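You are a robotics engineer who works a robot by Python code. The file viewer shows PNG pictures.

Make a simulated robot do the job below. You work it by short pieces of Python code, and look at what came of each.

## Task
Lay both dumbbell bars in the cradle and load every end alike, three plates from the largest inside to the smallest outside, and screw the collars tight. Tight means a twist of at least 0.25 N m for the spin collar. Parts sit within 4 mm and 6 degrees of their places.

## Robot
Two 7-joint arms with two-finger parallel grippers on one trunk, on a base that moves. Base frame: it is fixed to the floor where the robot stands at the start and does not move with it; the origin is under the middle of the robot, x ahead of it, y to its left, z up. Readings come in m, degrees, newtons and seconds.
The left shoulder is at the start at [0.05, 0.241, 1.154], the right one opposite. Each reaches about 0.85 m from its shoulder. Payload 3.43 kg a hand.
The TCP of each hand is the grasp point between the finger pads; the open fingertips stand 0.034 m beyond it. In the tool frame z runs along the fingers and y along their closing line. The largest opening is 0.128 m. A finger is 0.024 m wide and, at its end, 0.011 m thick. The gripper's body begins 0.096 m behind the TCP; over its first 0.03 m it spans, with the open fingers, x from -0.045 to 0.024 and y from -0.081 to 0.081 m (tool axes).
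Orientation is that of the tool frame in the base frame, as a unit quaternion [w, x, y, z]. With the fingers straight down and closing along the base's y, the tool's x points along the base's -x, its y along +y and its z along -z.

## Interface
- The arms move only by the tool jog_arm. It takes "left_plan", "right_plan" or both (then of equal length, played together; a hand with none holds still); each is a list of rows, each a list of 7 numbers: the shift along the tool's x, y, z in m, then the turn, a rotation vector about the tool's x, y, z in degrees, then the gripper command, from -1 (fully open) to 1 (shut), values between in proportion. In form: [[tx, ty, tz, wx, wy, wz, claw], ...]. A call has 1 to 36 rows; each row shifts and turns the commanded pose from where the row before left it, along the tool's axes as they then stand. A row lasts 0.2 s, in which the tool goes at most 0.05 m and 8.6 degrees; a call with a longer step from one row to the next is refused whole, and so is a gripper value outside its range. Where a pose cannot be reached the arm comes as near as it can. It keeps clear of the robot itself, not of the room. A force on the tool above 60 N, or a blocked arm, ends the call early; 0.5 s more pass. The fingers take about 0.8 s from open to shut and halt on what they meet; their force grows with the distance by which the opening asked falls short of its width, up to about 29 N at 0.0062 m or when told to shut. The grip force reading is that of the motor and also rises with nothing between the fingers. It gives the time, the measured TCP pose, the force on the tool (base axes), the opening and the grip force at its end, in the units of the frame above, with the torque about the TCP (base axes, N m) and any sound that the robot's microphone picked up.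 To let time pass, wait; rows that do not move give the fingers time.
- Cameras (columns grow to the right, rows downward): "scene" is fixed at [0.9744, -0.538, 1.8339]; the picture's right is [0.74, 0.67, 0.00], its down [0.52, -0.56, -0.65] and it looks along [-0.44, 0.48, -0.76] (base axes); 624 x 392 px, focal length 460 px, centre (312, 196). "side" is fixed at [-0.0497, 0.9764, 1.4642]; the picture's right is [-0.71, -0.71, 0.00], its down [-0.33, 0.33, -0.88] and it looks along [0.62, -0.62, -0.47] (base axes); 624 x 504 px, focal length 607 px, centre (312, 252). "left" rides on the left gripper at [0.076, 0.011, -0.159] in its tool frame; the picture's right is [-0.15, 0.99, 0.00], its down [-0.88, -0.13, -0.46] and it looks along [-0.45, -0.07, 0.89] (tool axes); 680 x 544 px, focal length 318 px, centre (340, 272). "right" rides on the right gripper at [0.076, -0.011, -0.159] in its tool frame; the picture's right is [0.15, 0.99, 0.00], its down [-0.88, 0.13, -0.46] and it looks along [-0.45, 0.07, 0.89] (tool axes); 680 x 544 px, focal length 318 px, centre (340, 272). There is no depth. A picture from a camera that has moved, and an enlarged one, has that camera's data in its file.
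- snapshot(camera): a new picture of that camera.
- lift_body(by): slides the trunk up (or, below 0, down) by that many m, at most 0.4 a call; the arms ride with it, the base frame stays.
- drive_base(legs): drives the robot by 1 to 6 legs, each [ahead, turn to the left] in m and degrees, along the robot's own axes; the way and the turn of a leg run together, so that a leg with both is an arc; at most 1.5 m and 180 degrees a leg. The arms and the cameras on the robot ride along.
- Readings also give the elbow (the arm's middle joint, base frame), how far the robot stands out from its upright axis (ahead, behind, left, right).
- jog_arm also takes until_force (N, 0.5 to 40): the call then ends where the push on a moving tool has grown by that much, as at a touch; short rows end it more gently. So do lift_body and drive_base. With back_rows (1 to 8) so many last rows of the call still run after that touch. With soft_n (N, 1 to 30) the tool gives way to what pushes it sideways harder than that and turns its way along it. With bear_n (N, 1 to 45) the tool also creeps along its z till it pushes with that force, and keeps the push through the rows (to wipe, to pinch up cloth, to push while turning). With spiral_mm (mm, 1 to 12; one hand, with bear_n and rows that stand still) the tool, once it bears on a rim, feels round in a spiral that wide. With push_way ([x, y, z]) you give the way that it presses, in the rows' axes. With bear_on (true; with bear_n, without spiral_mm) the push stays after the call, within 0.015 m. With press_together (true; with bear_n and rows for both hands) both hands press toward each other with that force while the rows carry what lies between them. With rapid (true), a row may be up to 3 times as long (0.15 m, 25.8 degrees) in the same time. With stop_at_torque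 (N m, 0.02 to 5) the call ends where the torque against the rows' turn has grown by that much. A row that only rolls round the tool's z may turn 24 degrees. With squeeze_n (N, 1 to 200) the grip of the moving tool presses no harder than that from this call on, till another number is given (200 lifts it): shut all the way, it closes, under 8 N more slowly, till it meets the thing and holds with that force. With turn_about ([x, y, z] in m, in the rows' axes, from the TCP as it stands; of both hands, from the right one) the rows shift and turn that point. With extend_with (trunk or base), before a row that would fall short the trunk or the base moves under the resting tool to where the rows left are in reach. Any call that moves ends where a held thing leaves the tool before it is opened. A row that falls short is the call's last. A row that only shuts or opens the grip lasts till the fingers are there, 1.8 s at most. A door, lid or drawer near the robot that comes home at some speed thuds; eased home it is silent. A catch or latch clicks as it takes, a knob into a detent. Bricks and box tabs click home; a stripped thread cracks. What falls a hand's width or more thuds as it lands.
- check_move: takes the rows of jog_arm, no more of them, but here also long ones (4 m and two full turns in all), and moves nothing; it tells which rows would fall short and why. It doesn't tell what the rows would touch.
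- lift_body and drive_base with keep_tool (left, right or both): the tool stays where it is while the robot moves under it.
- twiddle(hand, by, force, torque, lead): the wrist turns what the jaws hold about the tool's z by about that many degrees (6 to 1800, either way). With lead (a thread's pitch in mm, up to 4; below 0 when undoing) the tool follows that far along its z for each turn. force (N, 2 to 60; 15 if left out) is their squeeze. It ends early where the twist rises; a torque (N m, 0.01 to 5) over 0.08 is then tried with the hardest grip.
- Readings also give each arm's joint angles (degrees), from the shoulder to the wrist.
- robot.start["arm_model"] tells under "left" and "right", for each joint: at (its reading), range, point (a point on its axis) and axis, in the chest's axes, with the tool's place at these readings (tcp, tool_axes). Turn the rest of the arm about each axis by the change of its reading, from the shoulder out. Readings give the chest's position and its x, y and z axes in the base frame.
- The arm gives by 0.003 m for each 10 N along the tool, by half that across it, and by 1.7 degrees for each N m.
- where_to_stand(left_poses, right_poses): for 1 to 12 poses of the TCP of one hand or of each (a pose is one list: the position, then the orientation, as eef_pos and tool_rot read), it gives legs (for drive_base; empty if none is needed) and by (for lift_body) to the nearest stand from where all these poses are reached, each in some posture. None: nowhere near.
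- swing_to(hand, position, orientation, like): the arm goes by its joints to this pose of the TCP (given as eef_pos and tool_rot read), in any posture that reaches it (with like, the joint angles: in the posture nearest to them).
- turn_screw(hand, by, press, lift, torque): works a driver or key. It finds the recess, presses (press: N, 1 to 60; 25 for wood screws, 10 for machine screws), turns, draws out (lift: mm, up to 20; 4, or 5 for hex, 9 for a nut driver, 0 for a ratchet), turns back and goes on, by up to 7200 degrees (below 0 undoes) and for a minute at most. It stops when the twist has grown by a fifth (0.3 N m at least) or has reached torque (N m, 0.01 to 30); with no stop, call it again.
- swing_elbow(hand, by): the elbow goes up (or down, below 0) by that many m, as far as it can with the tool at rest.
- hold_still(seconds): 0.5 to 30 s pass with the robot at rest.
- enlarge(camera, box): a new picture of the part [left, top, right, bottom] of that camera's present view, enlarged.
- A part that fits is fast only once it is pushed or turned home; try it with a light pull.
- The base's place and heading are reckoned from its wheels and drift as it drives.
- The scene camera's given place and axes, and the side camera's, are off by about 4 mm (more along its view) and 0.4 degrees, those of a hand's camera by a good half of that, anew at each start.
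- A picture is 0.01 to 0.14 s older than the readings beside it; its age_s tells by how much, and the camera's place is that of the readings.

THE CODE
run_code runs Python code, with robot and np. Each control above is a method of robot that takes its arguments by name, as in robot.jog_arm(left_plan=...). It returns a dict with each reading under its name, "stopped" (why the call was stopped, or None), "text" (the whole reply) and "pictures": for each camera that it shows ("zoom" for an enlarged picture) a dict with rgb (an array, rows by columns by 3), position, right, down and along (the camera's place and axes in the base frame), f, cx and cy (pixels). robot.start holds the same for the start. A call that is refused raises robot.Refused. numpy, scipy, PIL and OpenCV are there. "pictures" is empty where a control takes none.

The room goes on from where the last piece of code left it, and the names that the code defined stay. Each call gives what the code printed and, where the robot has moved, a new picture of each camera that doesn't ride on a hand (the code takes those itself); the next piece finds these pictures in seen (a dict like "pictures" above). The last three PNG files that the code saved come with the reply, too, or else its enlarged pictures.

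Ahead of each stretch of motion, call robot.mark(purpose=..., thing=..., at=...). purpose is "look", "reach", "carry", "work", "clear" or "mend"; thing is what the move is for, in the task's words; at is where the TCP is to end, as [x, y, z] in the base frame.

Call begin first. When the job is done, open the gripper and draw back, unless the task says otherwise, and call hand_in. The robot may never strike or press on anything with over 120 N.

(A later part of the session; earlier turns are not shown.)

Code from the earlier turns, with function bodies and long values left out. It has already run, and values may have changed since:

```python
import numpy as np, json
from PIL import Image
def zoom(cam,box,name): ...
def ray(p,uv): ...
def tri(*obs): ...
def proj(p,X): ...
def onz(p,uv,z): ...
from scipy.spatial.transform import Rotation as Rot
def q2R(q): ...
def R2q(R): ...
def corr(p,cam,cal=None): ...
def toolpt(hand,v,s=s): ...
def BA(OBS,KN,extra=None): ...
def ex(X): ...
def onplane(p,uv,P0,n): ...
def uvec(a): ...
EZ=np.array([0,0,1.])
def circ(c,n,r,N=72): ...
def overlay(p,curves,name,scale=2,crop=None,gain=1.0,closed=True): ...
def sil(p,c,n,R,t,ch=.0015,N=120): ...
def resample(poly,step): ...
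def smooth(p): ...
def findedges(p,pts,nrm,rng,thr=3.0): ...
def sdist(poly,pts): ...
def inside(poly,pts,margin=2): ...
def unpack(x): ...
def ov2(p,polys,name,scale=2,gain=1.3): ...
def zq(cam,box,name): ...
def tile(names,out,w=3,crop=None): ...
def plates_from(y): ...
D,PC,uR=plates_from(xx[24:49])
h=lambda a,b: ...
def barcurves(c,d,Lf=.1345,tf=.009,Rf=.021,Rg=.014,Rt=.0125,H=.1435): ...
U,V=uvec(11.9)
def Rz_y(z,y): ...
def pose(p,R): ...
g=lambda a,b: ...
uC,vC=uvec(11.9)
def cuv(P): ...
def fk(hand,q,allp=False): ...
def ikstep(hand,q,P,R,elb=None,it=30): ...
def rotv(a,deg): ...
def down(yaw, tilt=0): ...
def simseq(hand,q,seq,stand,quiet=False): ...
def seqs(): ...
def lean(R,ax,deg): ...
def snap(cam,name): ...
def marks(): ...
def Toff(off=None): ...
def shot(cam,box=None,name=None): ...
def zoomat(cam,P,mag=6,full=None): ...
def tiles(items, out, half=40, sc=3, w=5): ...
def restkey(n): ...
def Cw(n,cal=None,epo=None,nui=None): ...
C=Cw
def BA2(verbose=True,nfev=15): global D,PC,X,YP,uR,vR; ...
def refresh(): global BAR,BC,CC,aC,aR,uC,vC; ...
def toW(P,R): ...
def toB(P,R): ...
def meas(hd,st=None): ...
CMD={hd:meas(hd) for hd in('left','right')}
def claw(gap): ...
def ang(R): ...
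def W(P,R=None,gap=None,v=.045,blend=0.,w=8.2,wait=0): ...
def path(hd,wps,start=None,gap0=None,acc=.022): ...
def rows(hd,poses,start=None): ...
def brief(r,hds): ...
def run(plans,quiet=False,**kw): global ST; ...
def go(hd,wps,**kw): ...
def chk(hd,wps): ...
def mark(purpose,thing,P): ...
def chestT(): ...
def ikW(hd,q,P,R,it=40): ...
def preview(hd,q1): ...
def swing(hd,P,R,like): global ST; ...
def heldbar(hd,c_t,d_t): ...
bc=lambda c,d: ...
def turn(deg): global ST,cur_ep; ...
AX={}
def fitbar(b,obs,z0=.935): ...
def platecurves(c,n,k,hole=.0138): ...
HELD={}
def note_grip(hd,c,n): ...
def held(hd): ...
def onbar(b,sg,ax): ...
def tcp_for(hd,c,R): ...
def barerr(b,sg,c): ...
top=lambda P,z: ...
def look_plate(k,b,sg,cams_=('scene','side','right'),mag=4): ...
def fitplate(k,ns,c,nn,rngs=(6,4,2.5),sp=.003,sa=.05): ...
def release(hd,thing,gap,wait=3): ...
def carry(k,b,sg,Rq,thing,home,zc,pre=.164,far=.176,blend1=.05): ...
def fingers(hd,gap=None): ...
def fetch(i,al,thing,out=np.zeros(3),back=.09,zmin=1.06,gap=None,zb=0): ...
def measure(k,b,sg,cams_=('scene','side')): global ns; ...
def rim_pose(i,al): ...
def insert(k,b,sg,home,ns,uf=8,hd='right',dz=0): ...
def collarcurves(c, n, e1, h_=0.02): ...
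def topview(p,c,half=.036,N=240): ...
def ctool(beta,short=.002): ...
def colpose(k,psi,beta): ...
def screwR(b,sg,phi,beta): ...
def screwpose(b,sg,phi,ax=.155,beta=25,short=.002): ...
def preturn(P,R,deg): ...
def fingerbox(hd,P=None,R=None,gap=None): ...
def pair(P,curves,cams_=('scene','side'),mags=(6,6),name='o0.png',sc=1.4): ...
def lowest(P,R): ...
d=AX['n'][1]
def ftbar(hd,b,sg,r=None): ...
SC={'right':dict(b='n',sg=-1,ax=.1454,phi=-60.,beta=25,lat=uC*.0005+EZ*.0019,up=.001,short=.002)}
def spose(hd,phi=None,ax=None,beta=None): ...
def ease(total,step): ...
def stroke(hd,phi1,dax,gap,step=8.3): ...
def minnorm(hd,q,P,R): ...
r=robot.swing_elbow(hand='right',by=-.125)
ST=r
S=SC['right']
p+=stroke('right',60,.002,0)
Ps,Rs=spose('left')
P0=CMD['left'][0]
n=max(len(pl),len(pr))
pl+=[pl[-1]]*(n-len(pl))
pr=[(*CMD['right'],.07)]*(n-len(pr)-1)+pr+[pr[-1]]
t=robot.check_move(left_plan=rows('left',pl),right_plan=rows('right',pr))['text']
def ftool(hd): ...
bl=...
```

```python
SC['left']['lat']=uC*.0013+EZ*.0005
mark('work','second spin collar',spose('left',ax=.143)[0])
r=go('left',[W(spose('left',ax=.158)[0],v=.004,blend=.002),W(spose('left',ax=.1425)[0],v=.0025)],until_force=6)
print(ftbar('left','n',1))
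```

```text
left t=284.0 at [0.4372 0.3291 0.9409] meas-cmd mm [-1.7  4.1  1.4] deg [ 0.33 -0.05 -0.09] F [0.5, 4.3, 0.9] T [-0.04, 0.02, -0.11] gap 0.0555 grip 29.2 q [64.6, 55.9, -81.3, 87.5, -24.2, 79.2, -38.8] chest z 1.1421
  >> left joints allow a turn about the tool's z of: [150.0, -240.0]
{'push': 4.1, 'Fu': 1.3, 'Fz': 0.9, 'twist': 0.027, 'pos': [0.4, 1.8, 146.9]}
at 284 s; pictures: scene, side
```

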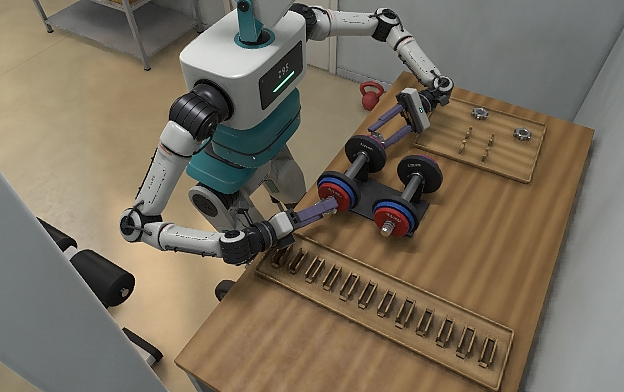

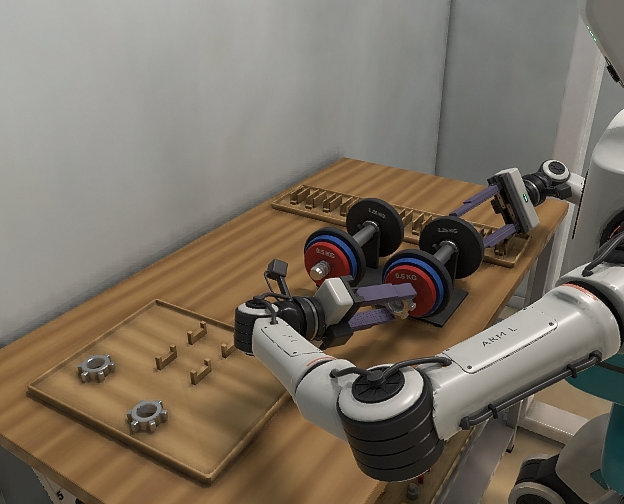

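```python
SC['left'].update(ax=.1428); SC['left']['lat']=SC['left']['lat']+EZ*.0004
PITCH=.00635
def turnboth(hds,phi1,close=True,step=8.3,**kw):
    pl={}
    for hd in hds:
        S=SC[hd]; p1=phi1[hd] if isinstance(phi1,dict) else phi1; dax=PITCH*(p1-S['phi'])/360
        pl[hd]=([(*CMD[hd],0.)] if close else [])+stroke(hd,p1,dax,0.,step); S['phi']=p1; S['ax']-=dax
    t0=ST['time_s']; r=run(pl,quiet=True,**kw)
    for hd in hds: print(hd,'t',round(r['time_s']-t0,1),ftbar(hd,SC[hd]['b'],SC[hd]['sg']),'cmd ax',round(SC[hd]['ax']*1000,1),'gap',r[hd+'_finger_gap'],'q',np.round(r[hd+'_joint angles']).astype(int),'el z',r[hd+'_elbow'][2])
    if 'out of reach' in r['text'] or 'sound' in r['text']: brief(r,[])
    return r
r=turnboth(['left','right'],60.)
brief(r,[])
cl,cvl=ftool('left'); cr,cvr=ftool('right')
pair(cl,cvl+bl,cams_=('side','left'),mags=(6,3),name='o0.png',sc=1.1); pair(cr,cvr+bl,cams_=('scene','right'),mags=(6,3),name='o1.png',sc=1.1)
```

```text
left t 4.2 {'push': 8.0, 'Fu': -2.4, 'Fz': -0.4, 'twist': 0.043, 'pos': [-1.0, 0.5, 145.0]} cmd ax 140.7 gap 0.0555 q [  27   82  -57  128  -12   23 -171] el z 1.0972
right t 4.2 {'push': 4.7, 'Fu': -0.0, 'Fz': -1.1, 'twist': 0.017, 'pos': [-0.4, 1.1, 140.5]} cmd ax 140.6 gap 0.0552 q [ 31  52 -30  86 136 -97 155] el z 0.9804
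  >> left joints allow a turn about the tool's z of: [50.0, -360.0] | right joints allow a turn about the tool's z of: [20.0, -340.0]
at 288 s; pictures: scene, side, o0.png, o1.png
```

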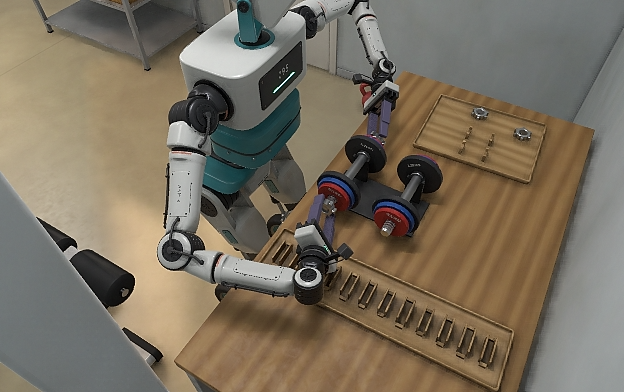

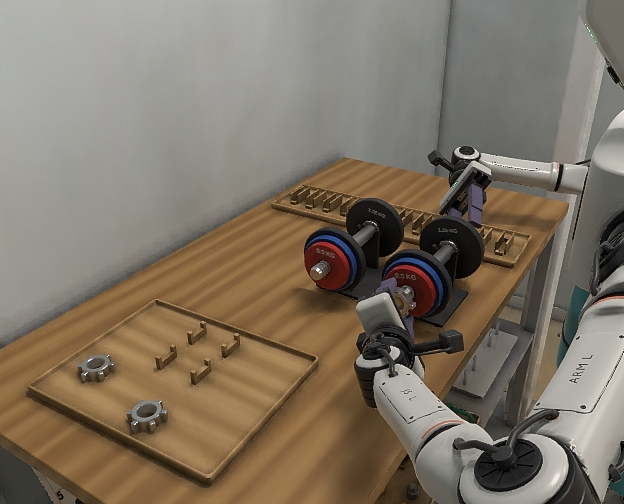

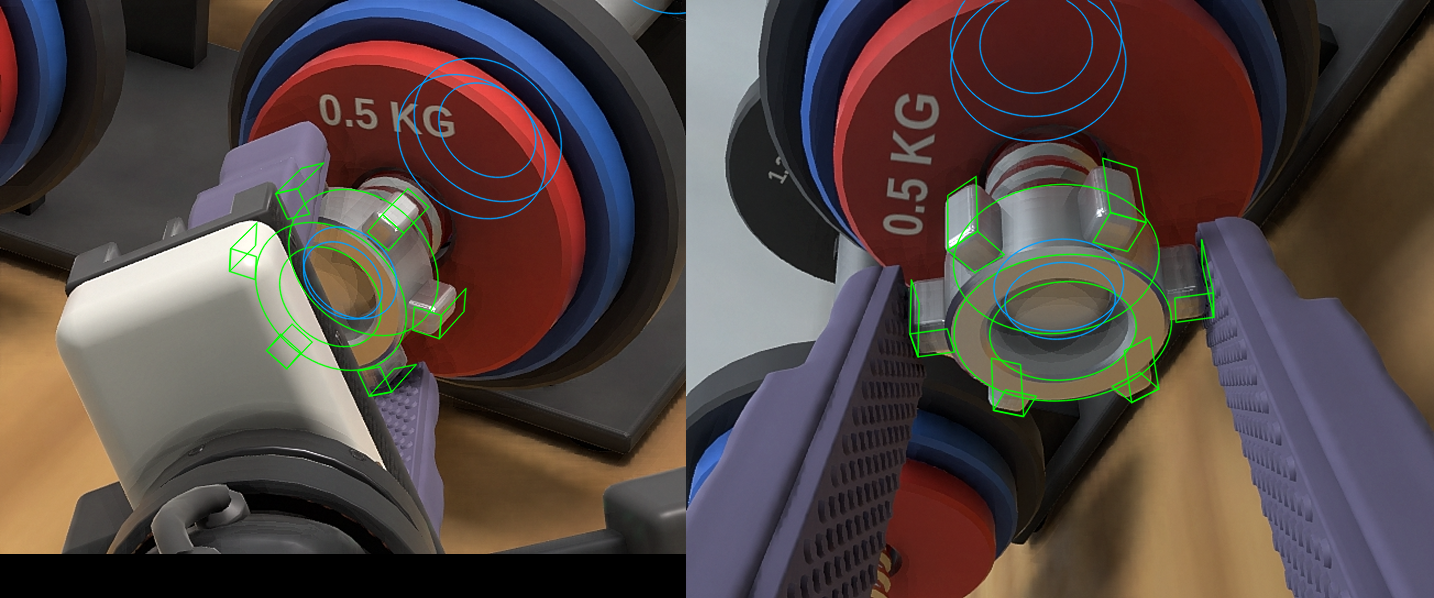

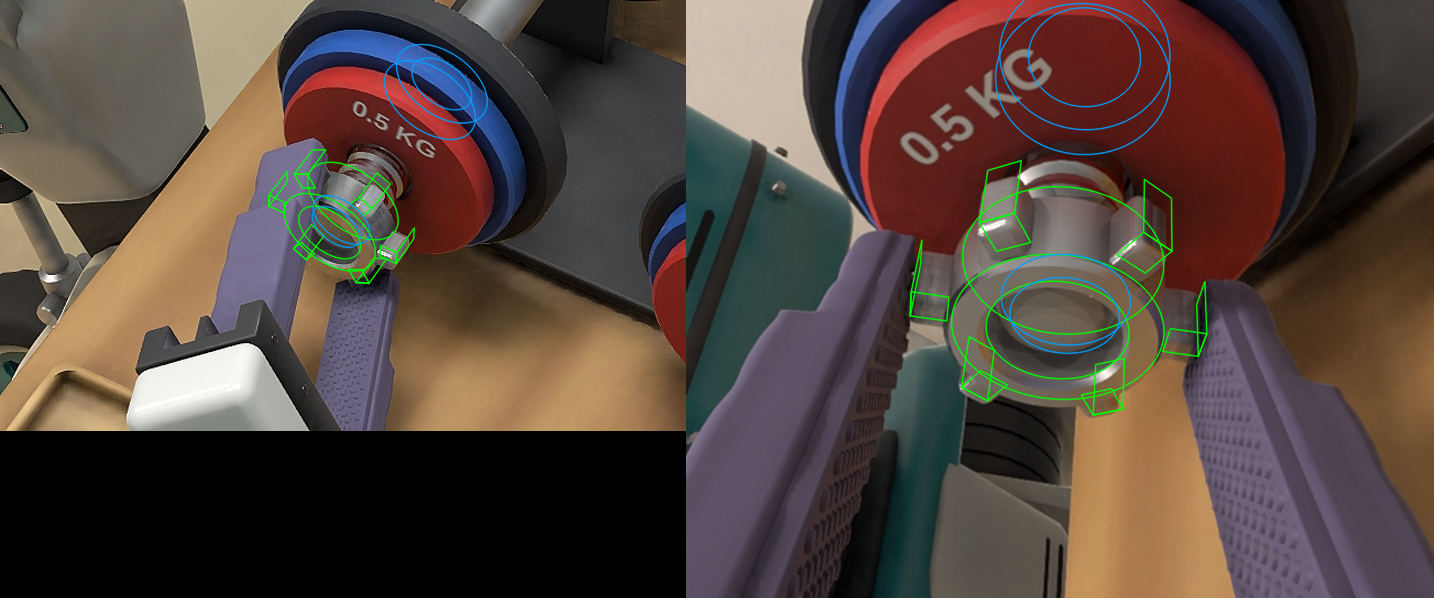

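```python
r=go('left',[W(spose('left',ax=.1485)[0],v=.003,wait=2)],quiet=True); print(ftbar('left','n',1))
for q0 in([27,82,-57,128,-12,23,-171],[-10,70,-16,128,-40,28,-150],[-20,50,5,128,-62,45,-130]):
    q=q0
    for ph in(60,40,20,0,-20,-40,-60):
        q,el=minnorm('left',q,*spose('left',ph,.135))
        if ph in(60,0,-60): print(ph,np.round(q),np.round([el@U,el@V,el[2]],3))
    print()
```

```text
{'push': -9.9, 'Fu': 2.1, 'Fz': -0.3, 'twist': -0.005, 'pos': [-1.0, 0.5, 145.0]}
60 [  28.   81.  -58.  128.  -14.   21. -170.] [0.187 0.628 1.089]
0 [ 63.  72. -78. 114. -39.  49. -79.] [0.253 0.614 1.093]
-60 [ 67.  55. -86.  88. -22.  77. -40.] [0.328 0.572 1.069]

60 [  -4.   72.  -21.  128.  -42.   27. -144.] [0.16  0.616 1.037]
0 [ 39.  67. -48. 114. -50.  56. -71.] [0.242 0.606 1.046]
-60 [ 50.  52. -59.  88. -35.  83. -30.] [0.312 0.561 1.017]

60 [ -12.   54.   -4.  128.  -67.   43. -125.] [0.129 0.572 0.957]
0 [ 25.  60. -29. 114. -60.  64. -64.] [0.235 0.588 1.   ]
-60 [ 41.  47. -45.  88. -43.  88. -24.] [0.304 0.546 0.984]
at 289 s; pictures: scene, side
```

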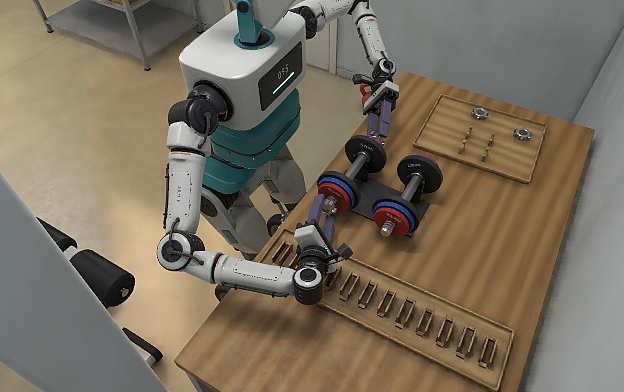

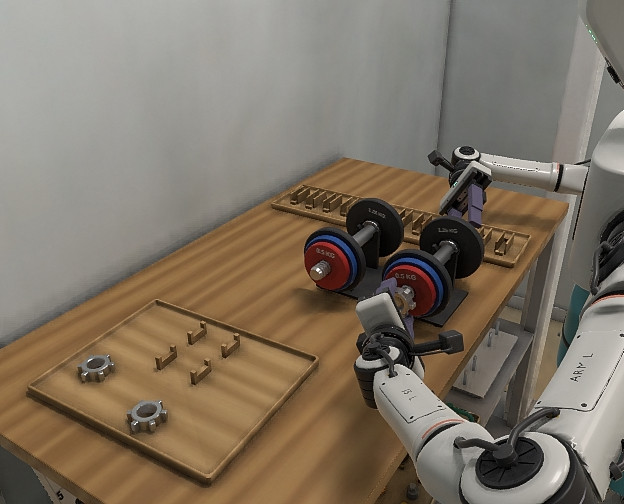

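```python
SC['left']['ax']=.1447; SC['right']['ax']=.1412
OPEN=.070
run({hd:[(*spose(hd),0.),(*spose(hd),OPEN)] for hd in('left','right')},quiet=True)
r=robot.swing_elbow(hand='left',by=-.11); ST=r; brief(r,['left']); print(r['left_elbow'])
def cycle(hds,lo=-60.,hi=60.,opened=False,step=8.3,**kw):
    pl={}
    for hd in hds:
        S=SC[hd]; l=lo[hd] if isinstance(lo,dict) else lo; h_=hi[hd] if isinstance(hi,dict) else hi
        p=([] if opened else [(*CMD[hd],OPEN)])+stroke(hd,l,0,OPEN,step); S['phi']=l
        dax=PITCH*(h_-l)/360; p+=[(*p[-1][:2],0.)]+stroke(hd,h_,dax,0.,step); S['phi']=h_; S['ax']-=dax; pl[hd]=p
    t0=ST['time_s']; r=run(pl,quiet=True,**kw)
    for hd in hds: print(hd,'t',round(r['time_s']-t0,1),ftbar(hd,SC[hd]['b'],SC[hd]['sg']),'cmd',round(SC[hd]['ax']*1000,1),'gap',r[hd+'_finger_gap'],np.round(r[hd+'_joint angles']).astype(int),'elz',r[hd+'_elbow'][2],'ch',r['chest position'][2])
    if 'out of reach' in r['text'] or 'sound' in r['text']: brief(r,[])
    ok=not r['stopped'] and all(.053<r[hd+'_finger_gap']<.058 and abs(ftbar(hd,SC[hd]['b'],SC[hd]['sg'])['push'])<14 for hd in hds) and 'out of reach' not in r['text']
    return ok
def lookboth(sc=1.0):
    bl=[(x,(0,160,255)) for x in bc(*AX[SC['left']['b']])]
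    cl,cvl=ftool('left'); cr,cvr=ftool('right')
    pair(cl,cvl+bl,cams_=('side','left'),mags=(6,3),name='o0.png',sc=sc); pair(cr,cvr+bl,cams_=('scene','right'),mags=(6,3),name='o1.png',sc=sc)
mark('work','spin collars of the near dumbbell',spose('left',60,.119)[0])
for i in range(3):
    if not cycle(['left','right'],opened=(i==0)): break
lookboth()
```

```text
left t=291.9 at [0.4203 0.3224 0.9402] meas-cmd mm [-2.9 -1.5  0.3] deg [ 0.36  0.08 -0.06] F [-0.6, -0.5, 0.8] T [-0.02, -0.01, 0.01] gap 0.0701 grip 0.1 q [-13.2, 60.7, -5.4, 127.5, -58.9, 37.9, -131.2] chest z 1.1422
[0.0117, 0.6096, 0.9872]
left t 7.8 {'push': 0.3, 'Fu': -0.1, 'Fz': 2.8, 'twist': 0.047, 'pos': [-0.7, 1.4, 143.6]} cmd 142.6 gap 0.0556 [ -13   62   -6  128  -57   36 -133] elz 0.9929 ch 1.142
right t 7.8 {'push': 1.5, 'Fu': -3.2, 'Fz': -0.2, 'twist': 0.034, 'pos': [-0.0, 1.3, 139.9]} cmd 139.1 gap 0.0554 [ 31  53 -31  86 136 -96 155] elz 0.9807 ch 1.142
left t 8.5 {'push': 3.8, 'Fu': -0.2, 'Fz': -0.4, 'twist': 0.024, 'pos': [-0.2, 0.1, 141.1]} cmd 140.5 gap 0.0556 [ -12   63   -8  128  -57   35 -133] elz 0.9958 ch 1.1424
right t 8.5 {'push': 2.1, 'Fu': -1.8, 'Fz': -4.1, 'twist': 0.033, 'pos': [-0.3, 0.8, 137.5]} cmd 137.0 gap 0.0554 [ 32  53 -32  86 137 -96 154] elz 0.9879 ch 1.1424
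left t 9.3 {'push': 4.0, 'Fu': -0.8, 'Fz': -3.3, 'twist': 0.062, 'pos': [0.6, 0.1, 139.4]} cmd 138.4 gap 0.0556 [ -11   64  -10  128  -55   33 -134] elz 1.0014 ch 1.1424
right t 9.3 {'push': 2.4, 'Fu': -1.3, 'Fz': -3.6, 'twist': 0.016, 'pos': [0.5, 0.9, 136.2]} cmd 134.9 gap 0.0554 [ 32  53 -34  86 138 -95 154] elz 0.988 ch 1.1424
at 317 s; pictures: scene, side, o0.png, o1.png
```

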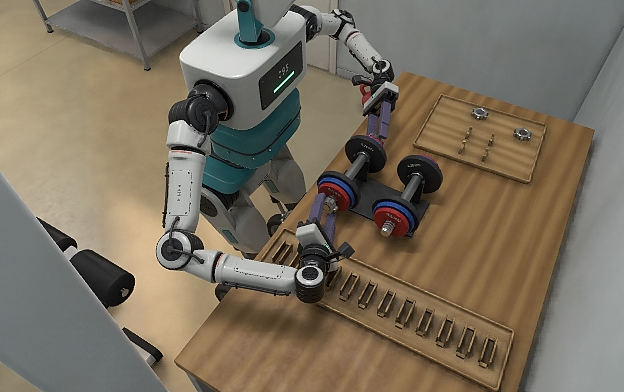

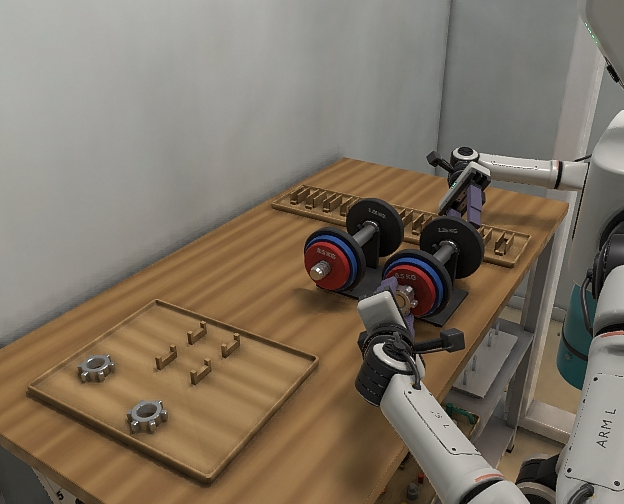

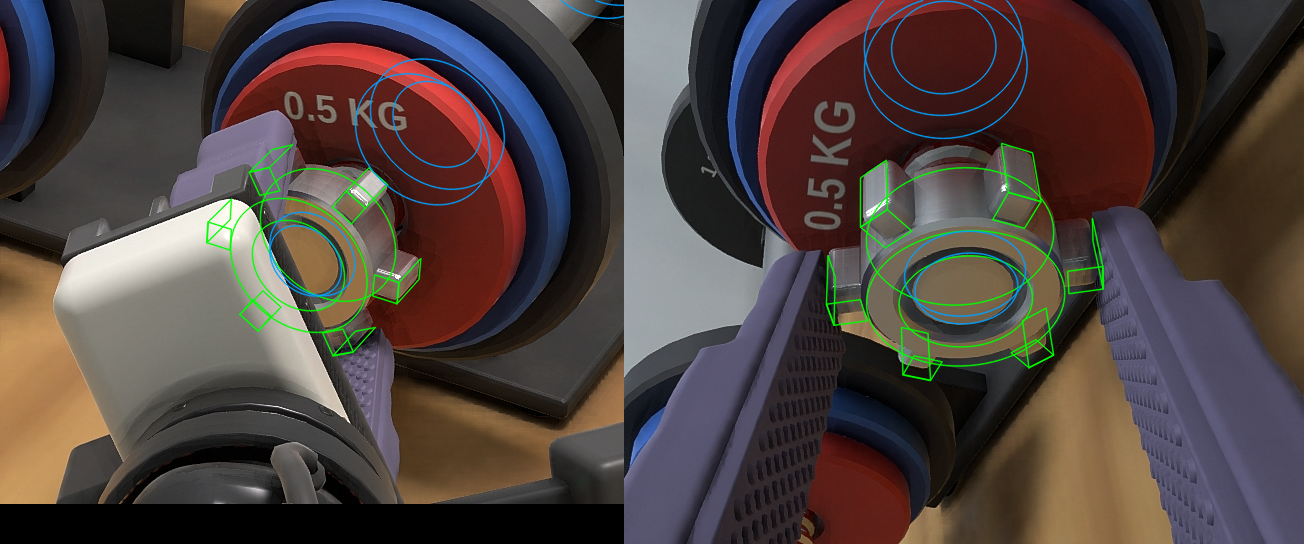

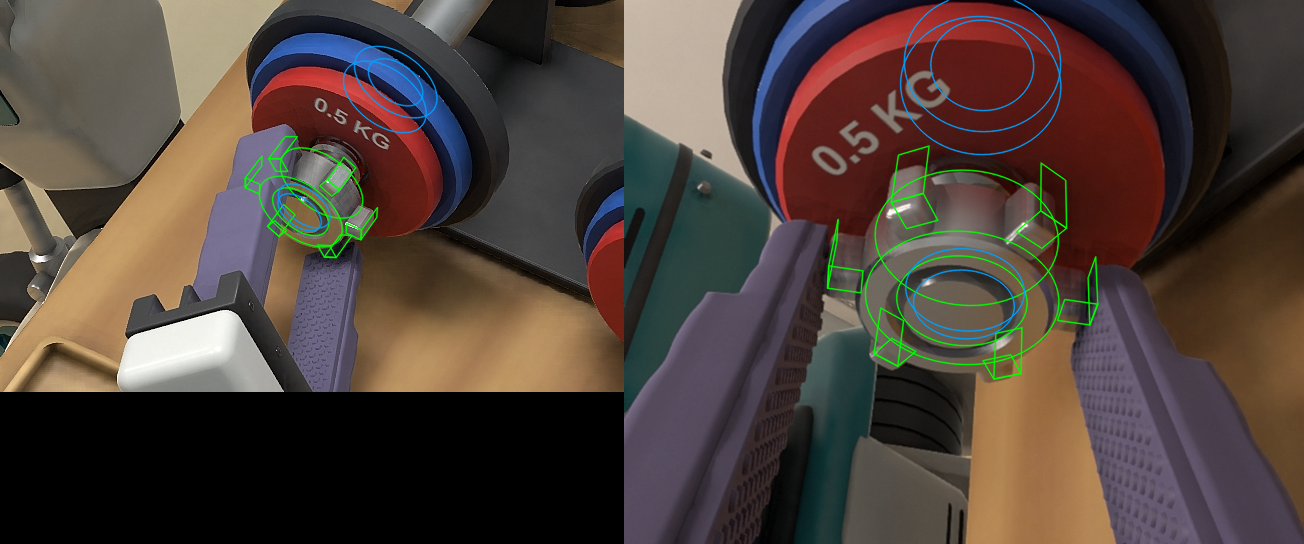

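```python
def open_and_elbows(byl=0,byr=0):
    global ST
    run({hd:[(*CMD[hd],OPEN)] for hd in('left','right')},quiet=True)
    for hd,by in(('left',byl),('right',byr)):
        if by: ST=robot.swing_elbow(hand=hd,by=by); print(hd,ST[hd+'_elbow'],ST[hd+'_joint angles'])
SC['right']['ax']+=.0005
open_and_elbows(0,-.04)
for i in range(5):
    if not cycle(['left','right'],opened=(i==0)): break
lookboth()
```

```text
right [0.3515, -0.3019, 0.9462] [24.9, 44.0, -16.1, 86.6, 127.3, -102.8, 161.6]
left t 8.1 {'push': 1.1, 'Fu': 0.2, 'Fz': -1.6, 'twist': -0.025, 'pos': [-0.2, 0.9, 137.5]} cmd 136.2 gap 0.0552 [ -10   64  -11  128  -55   32 -134] elz 1.0015 ch 1.142
right t 8.1 {'push': 2.2, 'Fu': -4.1, 'Fz': -3.7, 'twist': 0.007, 'pos': [1.0, 0.2, 135.2]} cmd 133.2 gap 0.0554 [ 28  49 -25  86 132 -99 158] elz 0.9629 ch 1.142
left t 9.3 {'push': 2.4, 'Fu': -0.7, 'Fz': -0.9, 'twist': 0.054, 'pos': [-0.3, 0.0, 135.8]} cmd 134.1 gap 0.0552 [  -9   66  -13  128  -54   31 -135] elz 1.0062 ch 1.142
right t 9.3 {'push': 2.8, 'Fu': 0.3, 'Fz': -3.6, 'twist': 0.031, 'pos': [-0.5, 0.1, 132.9]} cmd 131.1 gap 0.0554 [ 29  50 -27  86 133 -98 157] elz 0.9684 ch 1.142
left t 8.5 {'push': 1.0, 'Fu': -0.1, 'Fz': -0.9, 'twist': -0.047, 'pos': [0.8, -0.5, 133.8]} cmd 132.0 gap 0.0554 [  -8   66  -15  128  -54   30 -135] elz 1.0081 ch 1.1431
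right t 8.5 {'push': 2.6, 'Fu': -2.7, 'Fz': -6.8, 'twist': -0.026, 'pos': [0.8, 1.0, 130.2]} cmd 129.0 gap 0.0554 [ 30  50 -28  87 134 -97 157] elz 0.9708 ch 1.1431
left t 9.9 {'push': 2.3, 'Fu': 2.4, 'Fz': -4.2, 'twist': 0.038, 'pos': [1.7, 0.6, 130.1]} cmd 129.9 gap 0.0554 [  -6   67  -17  129  -53   29 -135] elz 1.012 ch 1.1431
right t 9.9 {'push': 1.8, 'Fu': -3.1, 'Fz': -5.9, 'twist': 0.057, 'pos': [1.3, -0.1, 127.8]} cmd 126.9 gap 0.0554 [ 30  50 -29  87 134 -96 157] elz 0.9752 ch 1.1431
left t 9.1 {'push': -0.7, 'Fu': 2.0, 'Fz': -2.5, 'twist': -0.007, 'pos': [0.6, 0.8, 127.2]} cmd 127.8 gap 0.0554 [  -6   67  -18  129  -53   28 -136] elz 1.0156 ch 1.1436
right t 9.1 {'push': 1.1, 'Fu': -1.5, 'Fz': -3.6, 'twist': 0.044, 'pos': [-0.2, 0.4, 124.6]} cmd 124.8 gap 0.0556 [ 31  51 -31  87 135 -95 156] elz 0.9825 ch 1.1436
at 364 s; pictures: scene, side, o0.png, o1.png
```

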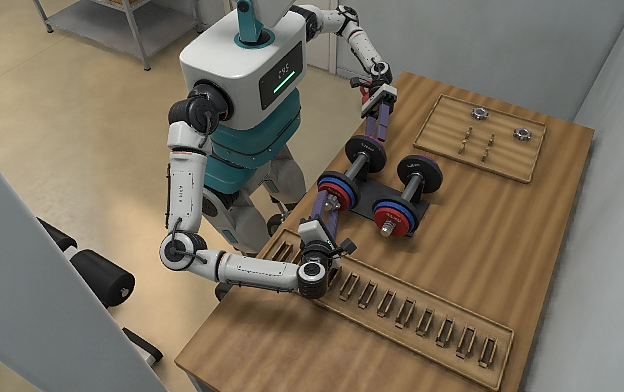

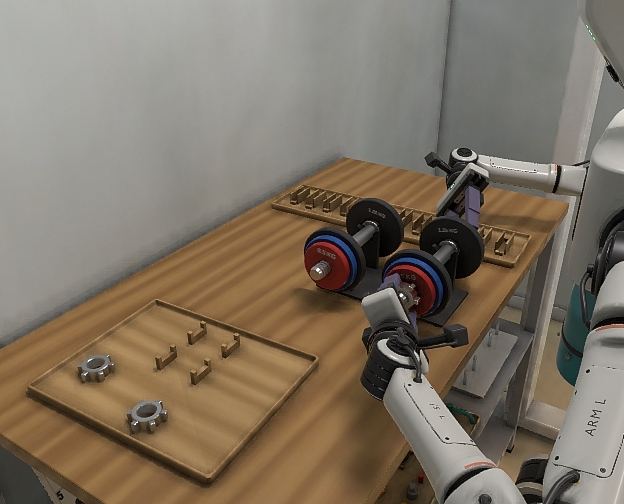

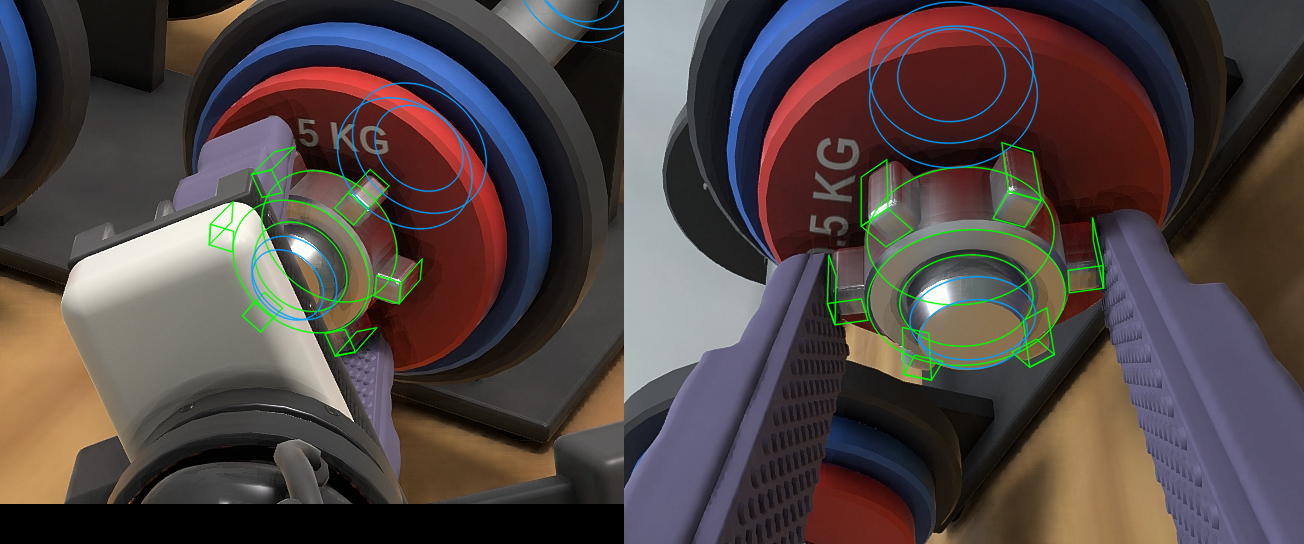

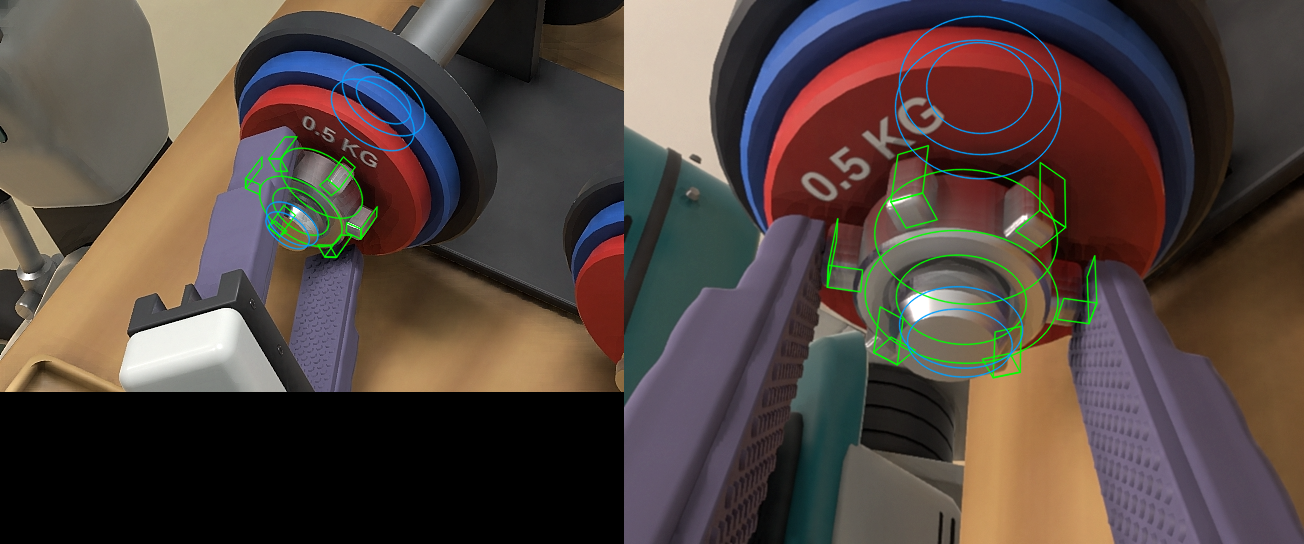

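```python
SC['right']['ax']+=.001; SC['left']['ax']+=.0003
for i in range(2):
    if not cycle(['left','right']): break
def measphi(hd):
    S=SC[hd]; R0=screwR(S['b'],S['sg'],0,S['beta']); R=meas(hd)[1]
    return float(np.degrees(Rot.from_matrix(R@R0.T).as_rotvec()@(-S['sg']*AX[S['b']][1])))
def back(hds,lo):
    pl={}
    for hd in hds:
        l=lo[hd] if isinstance(lo,dict) else lo
        p=[(*CMD[hd],OPEN)]+stroke(hd,l,0,OPEN); SC[hd]['phi']=l; pl[hd]=p
    n=max(len(p) for p in pl.values())
    for hd in pl: pl[hd]+=[pl[hd][-1]]*(n-len(pl[hd]))+[(*pl[hd][-1][:2],0.)]
    return run(pl,quiet=True)
def snug(hds,hi,tq,step=5):
    old={hd:dict(SC[hd]) for hd in hds}
    r=turnboth(hds,hi,close=False,step=step,stop_at_torque=tq)
    if r['stopped']:
        for hd in hds:
            ph=measphi(hd); SC[hd]['phi']=ph; SC[hd]['ax']=old[hd]['ax']-PITCH*(ph-old[hd]['phi'])/360; CMD[hd]=spose(hd); print(hd,'stopped at',round(ph,1))
    return r
back(['left','right'],-60.); r=snug(['left','right'],60.,.25)
lookboth()
```

```text
left t 9.6 {'push': 1.0, 'Fu': -0.8, 'Fz': -3.1, 'twist': 0.058, 'pos': [1.5, 0.8, 126.6]} cmd 126.0 gap 0.0554 [  -4   68  -20  129  -52   28 -136] elz 1.0189 ch 1.1432
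right t 9.6 {'push': 1.7, 'Fu': -2.7, 'Fz': -8.9, 'twist': 0.01, 'pos': [0.6, 1.1, 123.6]} cmd 123.7 gap 0.0556 [ 32  52 -32  88 136 -94 156] elz 0.9802 ch 1.1432
left t 9.5 {'push': 2.6, 'Fu': 2.4, 'Fz': -5.4, 'twist': 0.032, 'pos': [1.1, -0.4, 124.7]} cmd 123.8 gap 0.0554 [  -3   69  -22  129  -52   26 -136] elz 1.0272 ch 1.1427
right t 9.5 {'push': 1.4, 'Fu': -1.1, 'Fz': -7.6, 'twist': 0.058, 'pos': [1.0, -0.2, 121.4]} cmd 121.5 gap 0.0556 [ 32  52 -34  88 136 -93 155] elz 0.9846 ch 1.1427
left t=392.6 at [0.436  0.3056 0.9429] meas-cmd mm [8.2 4.1 3. ] deg [-17.65  86.1    0.57] F [-1.9, 1.4, -0.5] T [0.04, 0.07, -0.14] gap 0.0554 grip 29.3 q [42.7, 56.7, -48.9, 103.3, -49.2, 70.8, -46.3] chest z 1.1425
right t=392.6 at [0.4919 0.0067 0.9453] meas-cmd mm [-12.9  -5.4   3.9] deg [ 17.54 -86.15   0.28] F [-1.7, -3.1, -2.8] T [0.0, -0.12, 0.0] gap 0.0556 grip 28.9 q [-11.9, 61.8, 5.7, 123.0, 119.0, -57.6, 86.6] chest z 1.1425
  >> left joints allow a turn about the tool's z of: [140.0, -260.0] | right joints allow a turn about the tool's z of: [110.0, -270.0] | stopped in row 9 (right hand): the torque grew by the amount asked; the commanded pose is now the measured one
STOPPED: stopped in row 9 (right hand): the torque grew by the amount asked; the commanded pose is now the measured one
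left t 2.5 {'push': 1.7, 'Fu': -1.6, 'Fz': -0.5, 'twist': 0.05, 'pos': [-1.9, 0.1, 124.2]} cmd ax 121.7 gap 0.0554 q [ 43  57 -49 103 -49  71 -46] el z 1.0184
right t 2.5 {'push': 2.7, 'Fu': -2.3, 'Fz': -2.8, 'twist': 0.149, 'pos': [-0.2, 2.6, 122.2]} cmd ax 119.4 gap 0.0556 q [-12  62   6 123 119 -58  87] el z 0.9993
left stopped at -27.9
right stopped at -27.9
at 393 s; pictures: scene, side, o0.png, o1.png
```

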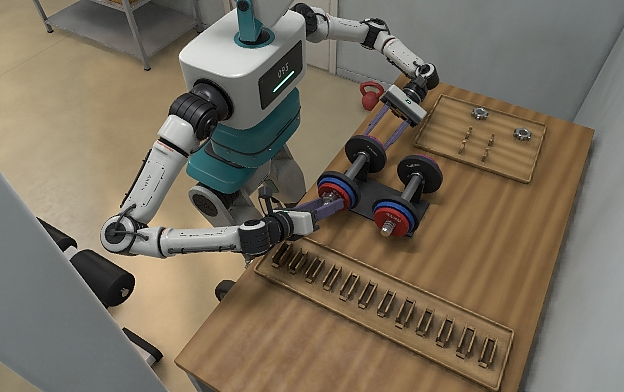

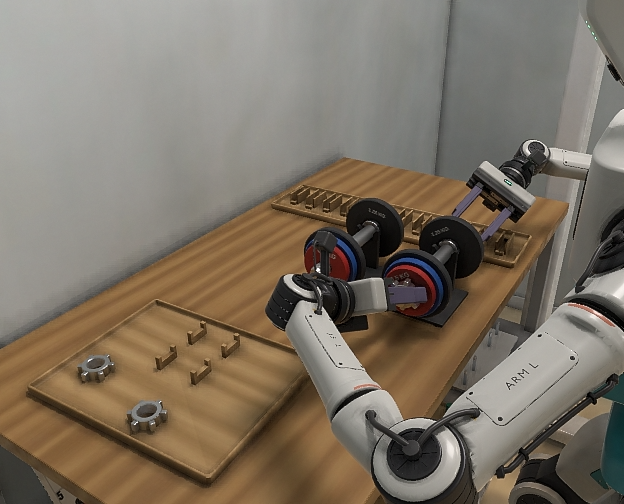

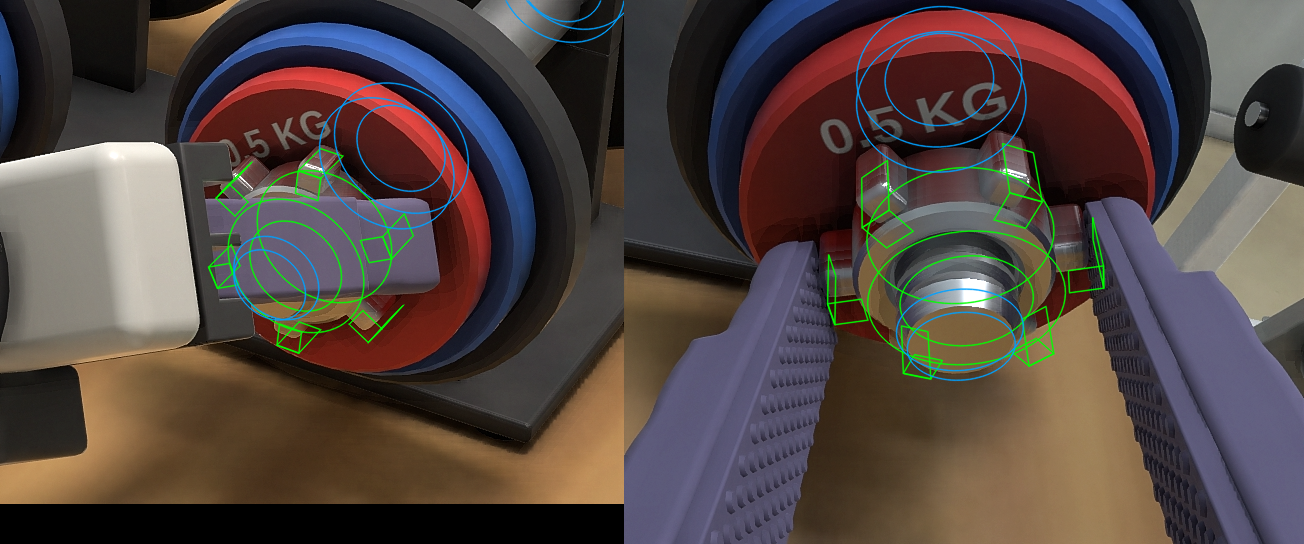

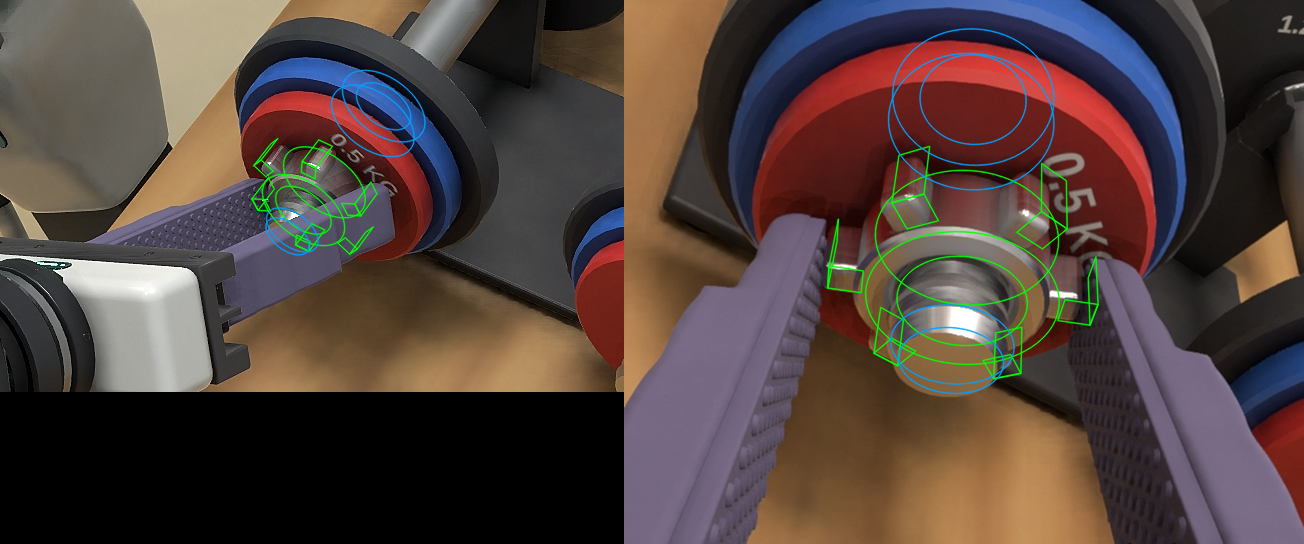

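```python
r=snug(['left'],60.,.3,step=4)
print(ftbar('right','n',-1))
r=robot.hold_still(seconds=.5); ST=r; print(r['text'].split('\n')[-1]); print([l for l in r['text'].split('\n') if 'mean' in l or 'torque' in l])
print(ftbar('left','n',1),ftbar('right','n',-1))
lookboth()
```

```text
left t=397.0 at [0.4289 0.3028 0.9412] meas-cmd mm [1.1 1.4 1.3] deg [-3.05 16.88  0.25] F [-1.1, -0.4, -2.2] T [0.11, -0.01, -0.01] gap 0.0553 grip 28.6 q [11.1, 71.0, -30.7, 128.0, -58.4, 31.8, -108.8] chest z 1.1429
  >> left joints allow a turn about the tool's z of: [70.0, -350.0] | stopped in row 20 (left hand): the torque grew by the amount asked; the commanded pose is now the measured one
STOPPED: stopped in row 20 (left hand): the torque grew by the amount asked; the commanded pose is now the measured one
left t 4.4 {'push': -0.2, 'Fu': -1.2, 'Fz': -2.2, 'twist': -0.053, 'pos': [1.0, -0.1, 122.9]} cmd ax 121.7 gap 0.0553 q [  11   71  -31  128  -58   32 -109] el z 1.04
left stopped at 42.9
{'push': 0.9, 'Fu': -0.5, 'Fz': -0.4, 'twist': 0.014, 'pos': [-0.5, 2.4, 122.1]}
stops so far: 2
['left_mean force: [-0.77, -0.3, -1.71]', 'left_ft_torque: [-0.01, -0.02, -0.17]', 'right_mean force: [-1.15, -0.08, -0.99]', 'right_ft_torque: [0.04, -0.03, 0.13]']
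{'push': -0.1, 'Fu': -0.8, 'Fz': -1.7, 'twist': -0.034, 'pos': [1.0, -0.2, 122.9]} {'push': -0.1, 'Fu': -1.1, 'Fz': -1.0, 'twist': 0.051, 'pos': [-0.5, 2.4, 122.1]}
at 398 s; pictures: scene, side, o0.png, o1.png
```

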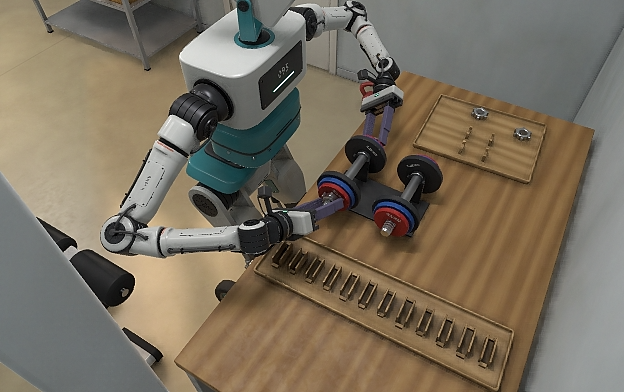

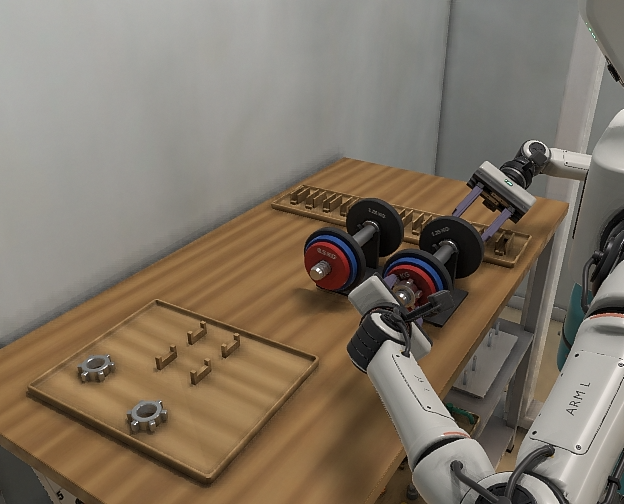

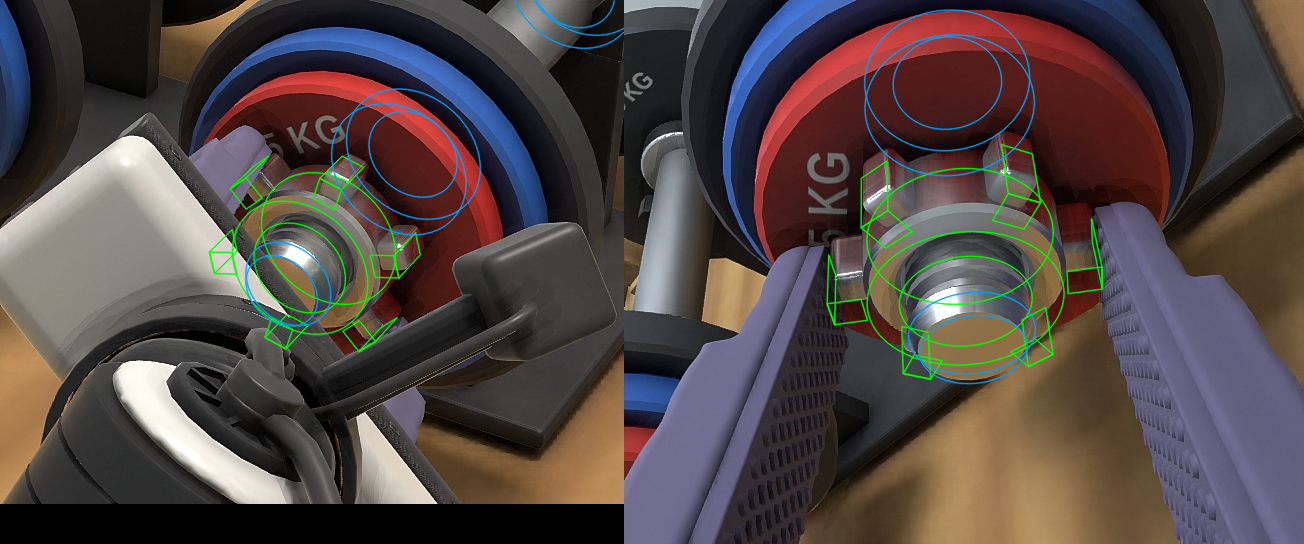

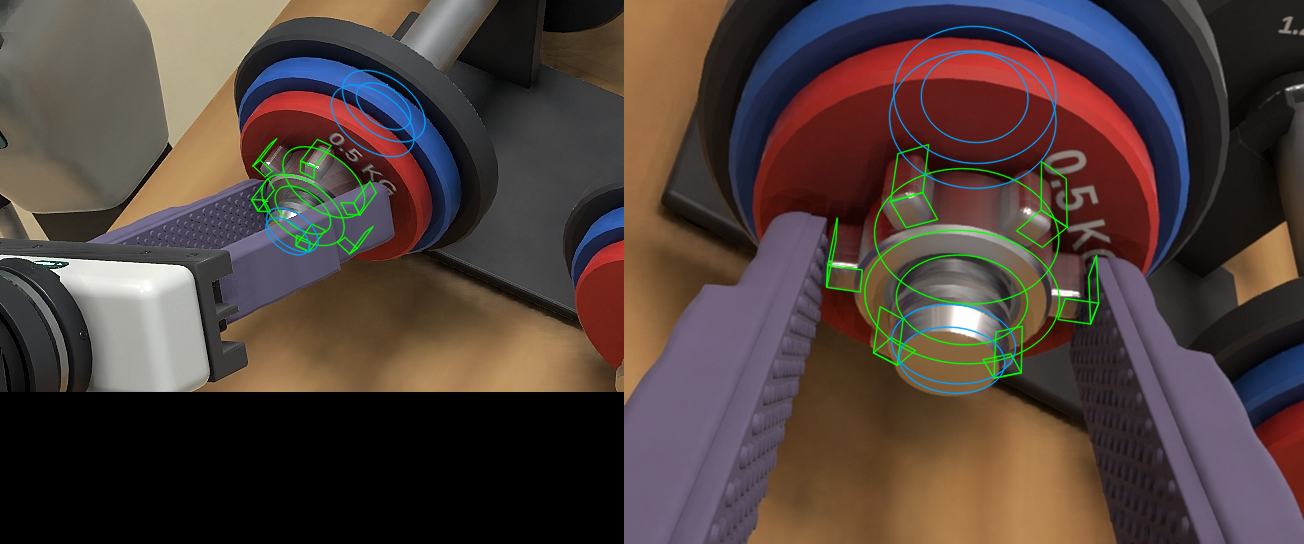

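```python
def twist_step(hds,deg,rowsn=3,guard=.9):
    pl={}
    for hd in hds:
        S=SC[hd]; dg=deg[hd] if isinstance(deg,dict) else deg; P,R=CMD[hd]; inw=-S['sg']*AX[S['b']][1]; c=P+R@HELD[hd][0]
        p=[]
        for k in range(1,rowsn+1):
            Rr=rotv(inw,dg*k/rowsn); p.append((c+Rr@(P-c)+inw*PITCH*dg*k/rowsn/360,Rr@R,0.))
        pl[hd]=p+[p[-1]]*2; S['phi']+=dg; S['ax']-=PITCH*dg/360
    r=run(pl,quiet=True,stop_at_torque=guard)
    out={hd:ftbar(hd,SC[hd]['b'],SC[hd]['sg']) for hd in('left','right')}
    for hd in out: print(hd,'cmd',round(SC[hd]['phi'],1),'meas',round(measphi(hd),1),out[hd],'gap',r[hd+'_finger_gap'])
    return out
for i in range(3):
    o=twist_step(['left','right'],4)
    if min(o[hd]['twist'] for hd in o)>.45 or max(o[hd]['twist'] for hd in o)>.7 or ST['stopped']: break
```

```text
left cmd 46.9 meas 45.5 {'push': -1.4, 'Fu': 1.3, 'Fz': -1.6, 'twist': 0.602, 'pos': [0.7, 0.0, 122.6]} gap 0.0553
right cmd -23.9 meas -25.7 {'push': 0.2, 'Fu': -2.0, 'Fz': -3.3, 'twist': 0.546, 'pos': [-0.1, 1.8, 122.0]} gap 0.0553
at 400 s; pictures: scene, side
```

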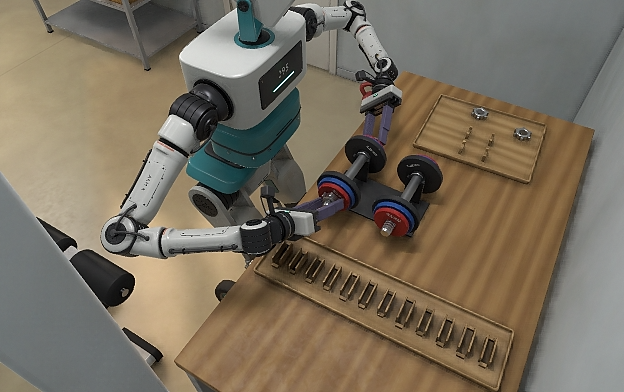

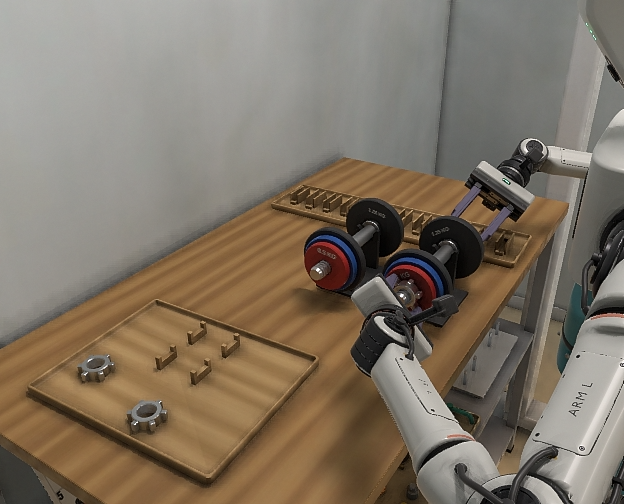

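```python
HOME={'k':.07+.00735,'b':.0847+.0065,'r':.0977+.006}
def survey(b,cams_=('scene','side'),show=True):
    ns={}
    for sg in(1,-1):
        ns[sg]=[zoomat(cam,onbar(b,sg,.09),5) for cam in cams_]
    return ns
nsv=survey('n')
def stackcurves(b,sg,shift=0,dz=-.001,collar=True):
    out=[]
    for k in 'kbr':
        c=onbar(b,sg,HOME[k])+AX[b][1]*shift+EZ*dz; R,t=D[k]
        out+=[circ(c+AX[b][1]*s_*(t/2-.0015),AX[b][1],R) for s_ in(1,-1)]
    c=AX[b][0]+AX[b][1]*shift; d=AX[b][1]*sg
    out+=[(circ(c+d*.145,d,.0103),(0,160,255)),(circ(c+d*.060,d,.0195),(0,160,255)),(circ(c+d*.060,d,.0135),(0,160,255))]
    if collar: out+=[(circ(c+d*.1277,d,.0195),(255,255,0))]
    return out
for j,sg in enumerate((1,-1)):
    ims=[overlay(C(n),stackcurves('n',sg),None,1.4,gain=1.3) for n in nsv[sg]]; Hh=max(i.shape[0] for i in ims)
    Image.fromarray(np.hstack([np.pad(i,((0,Hh-i.shape[0]),(0,0),(0,0))) for i in ims])).save(f'o{j}.png')
    cf,nf=fitplate('k',nsv[sg],onbar('n',sg,HOME['k'])-EZ*.001,AX['n'][1]); print(sg,barerr('n',sg,cf))
```

```text
fit shift mm [ 1.  -0.8 -0.8] tilt deg [0.  0.1] n [89, 125] med 0.18
1 [ 0.8 -1.8 76.3]
fit shift mm [ 0.9 -1.2 -0.6] tilt deg [-0.  -0.1] n [87, 135] med 0.23
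-1 [ 0.6 -1.6 78.7]
at 400 s; pictures: o0.png, o1.png
```

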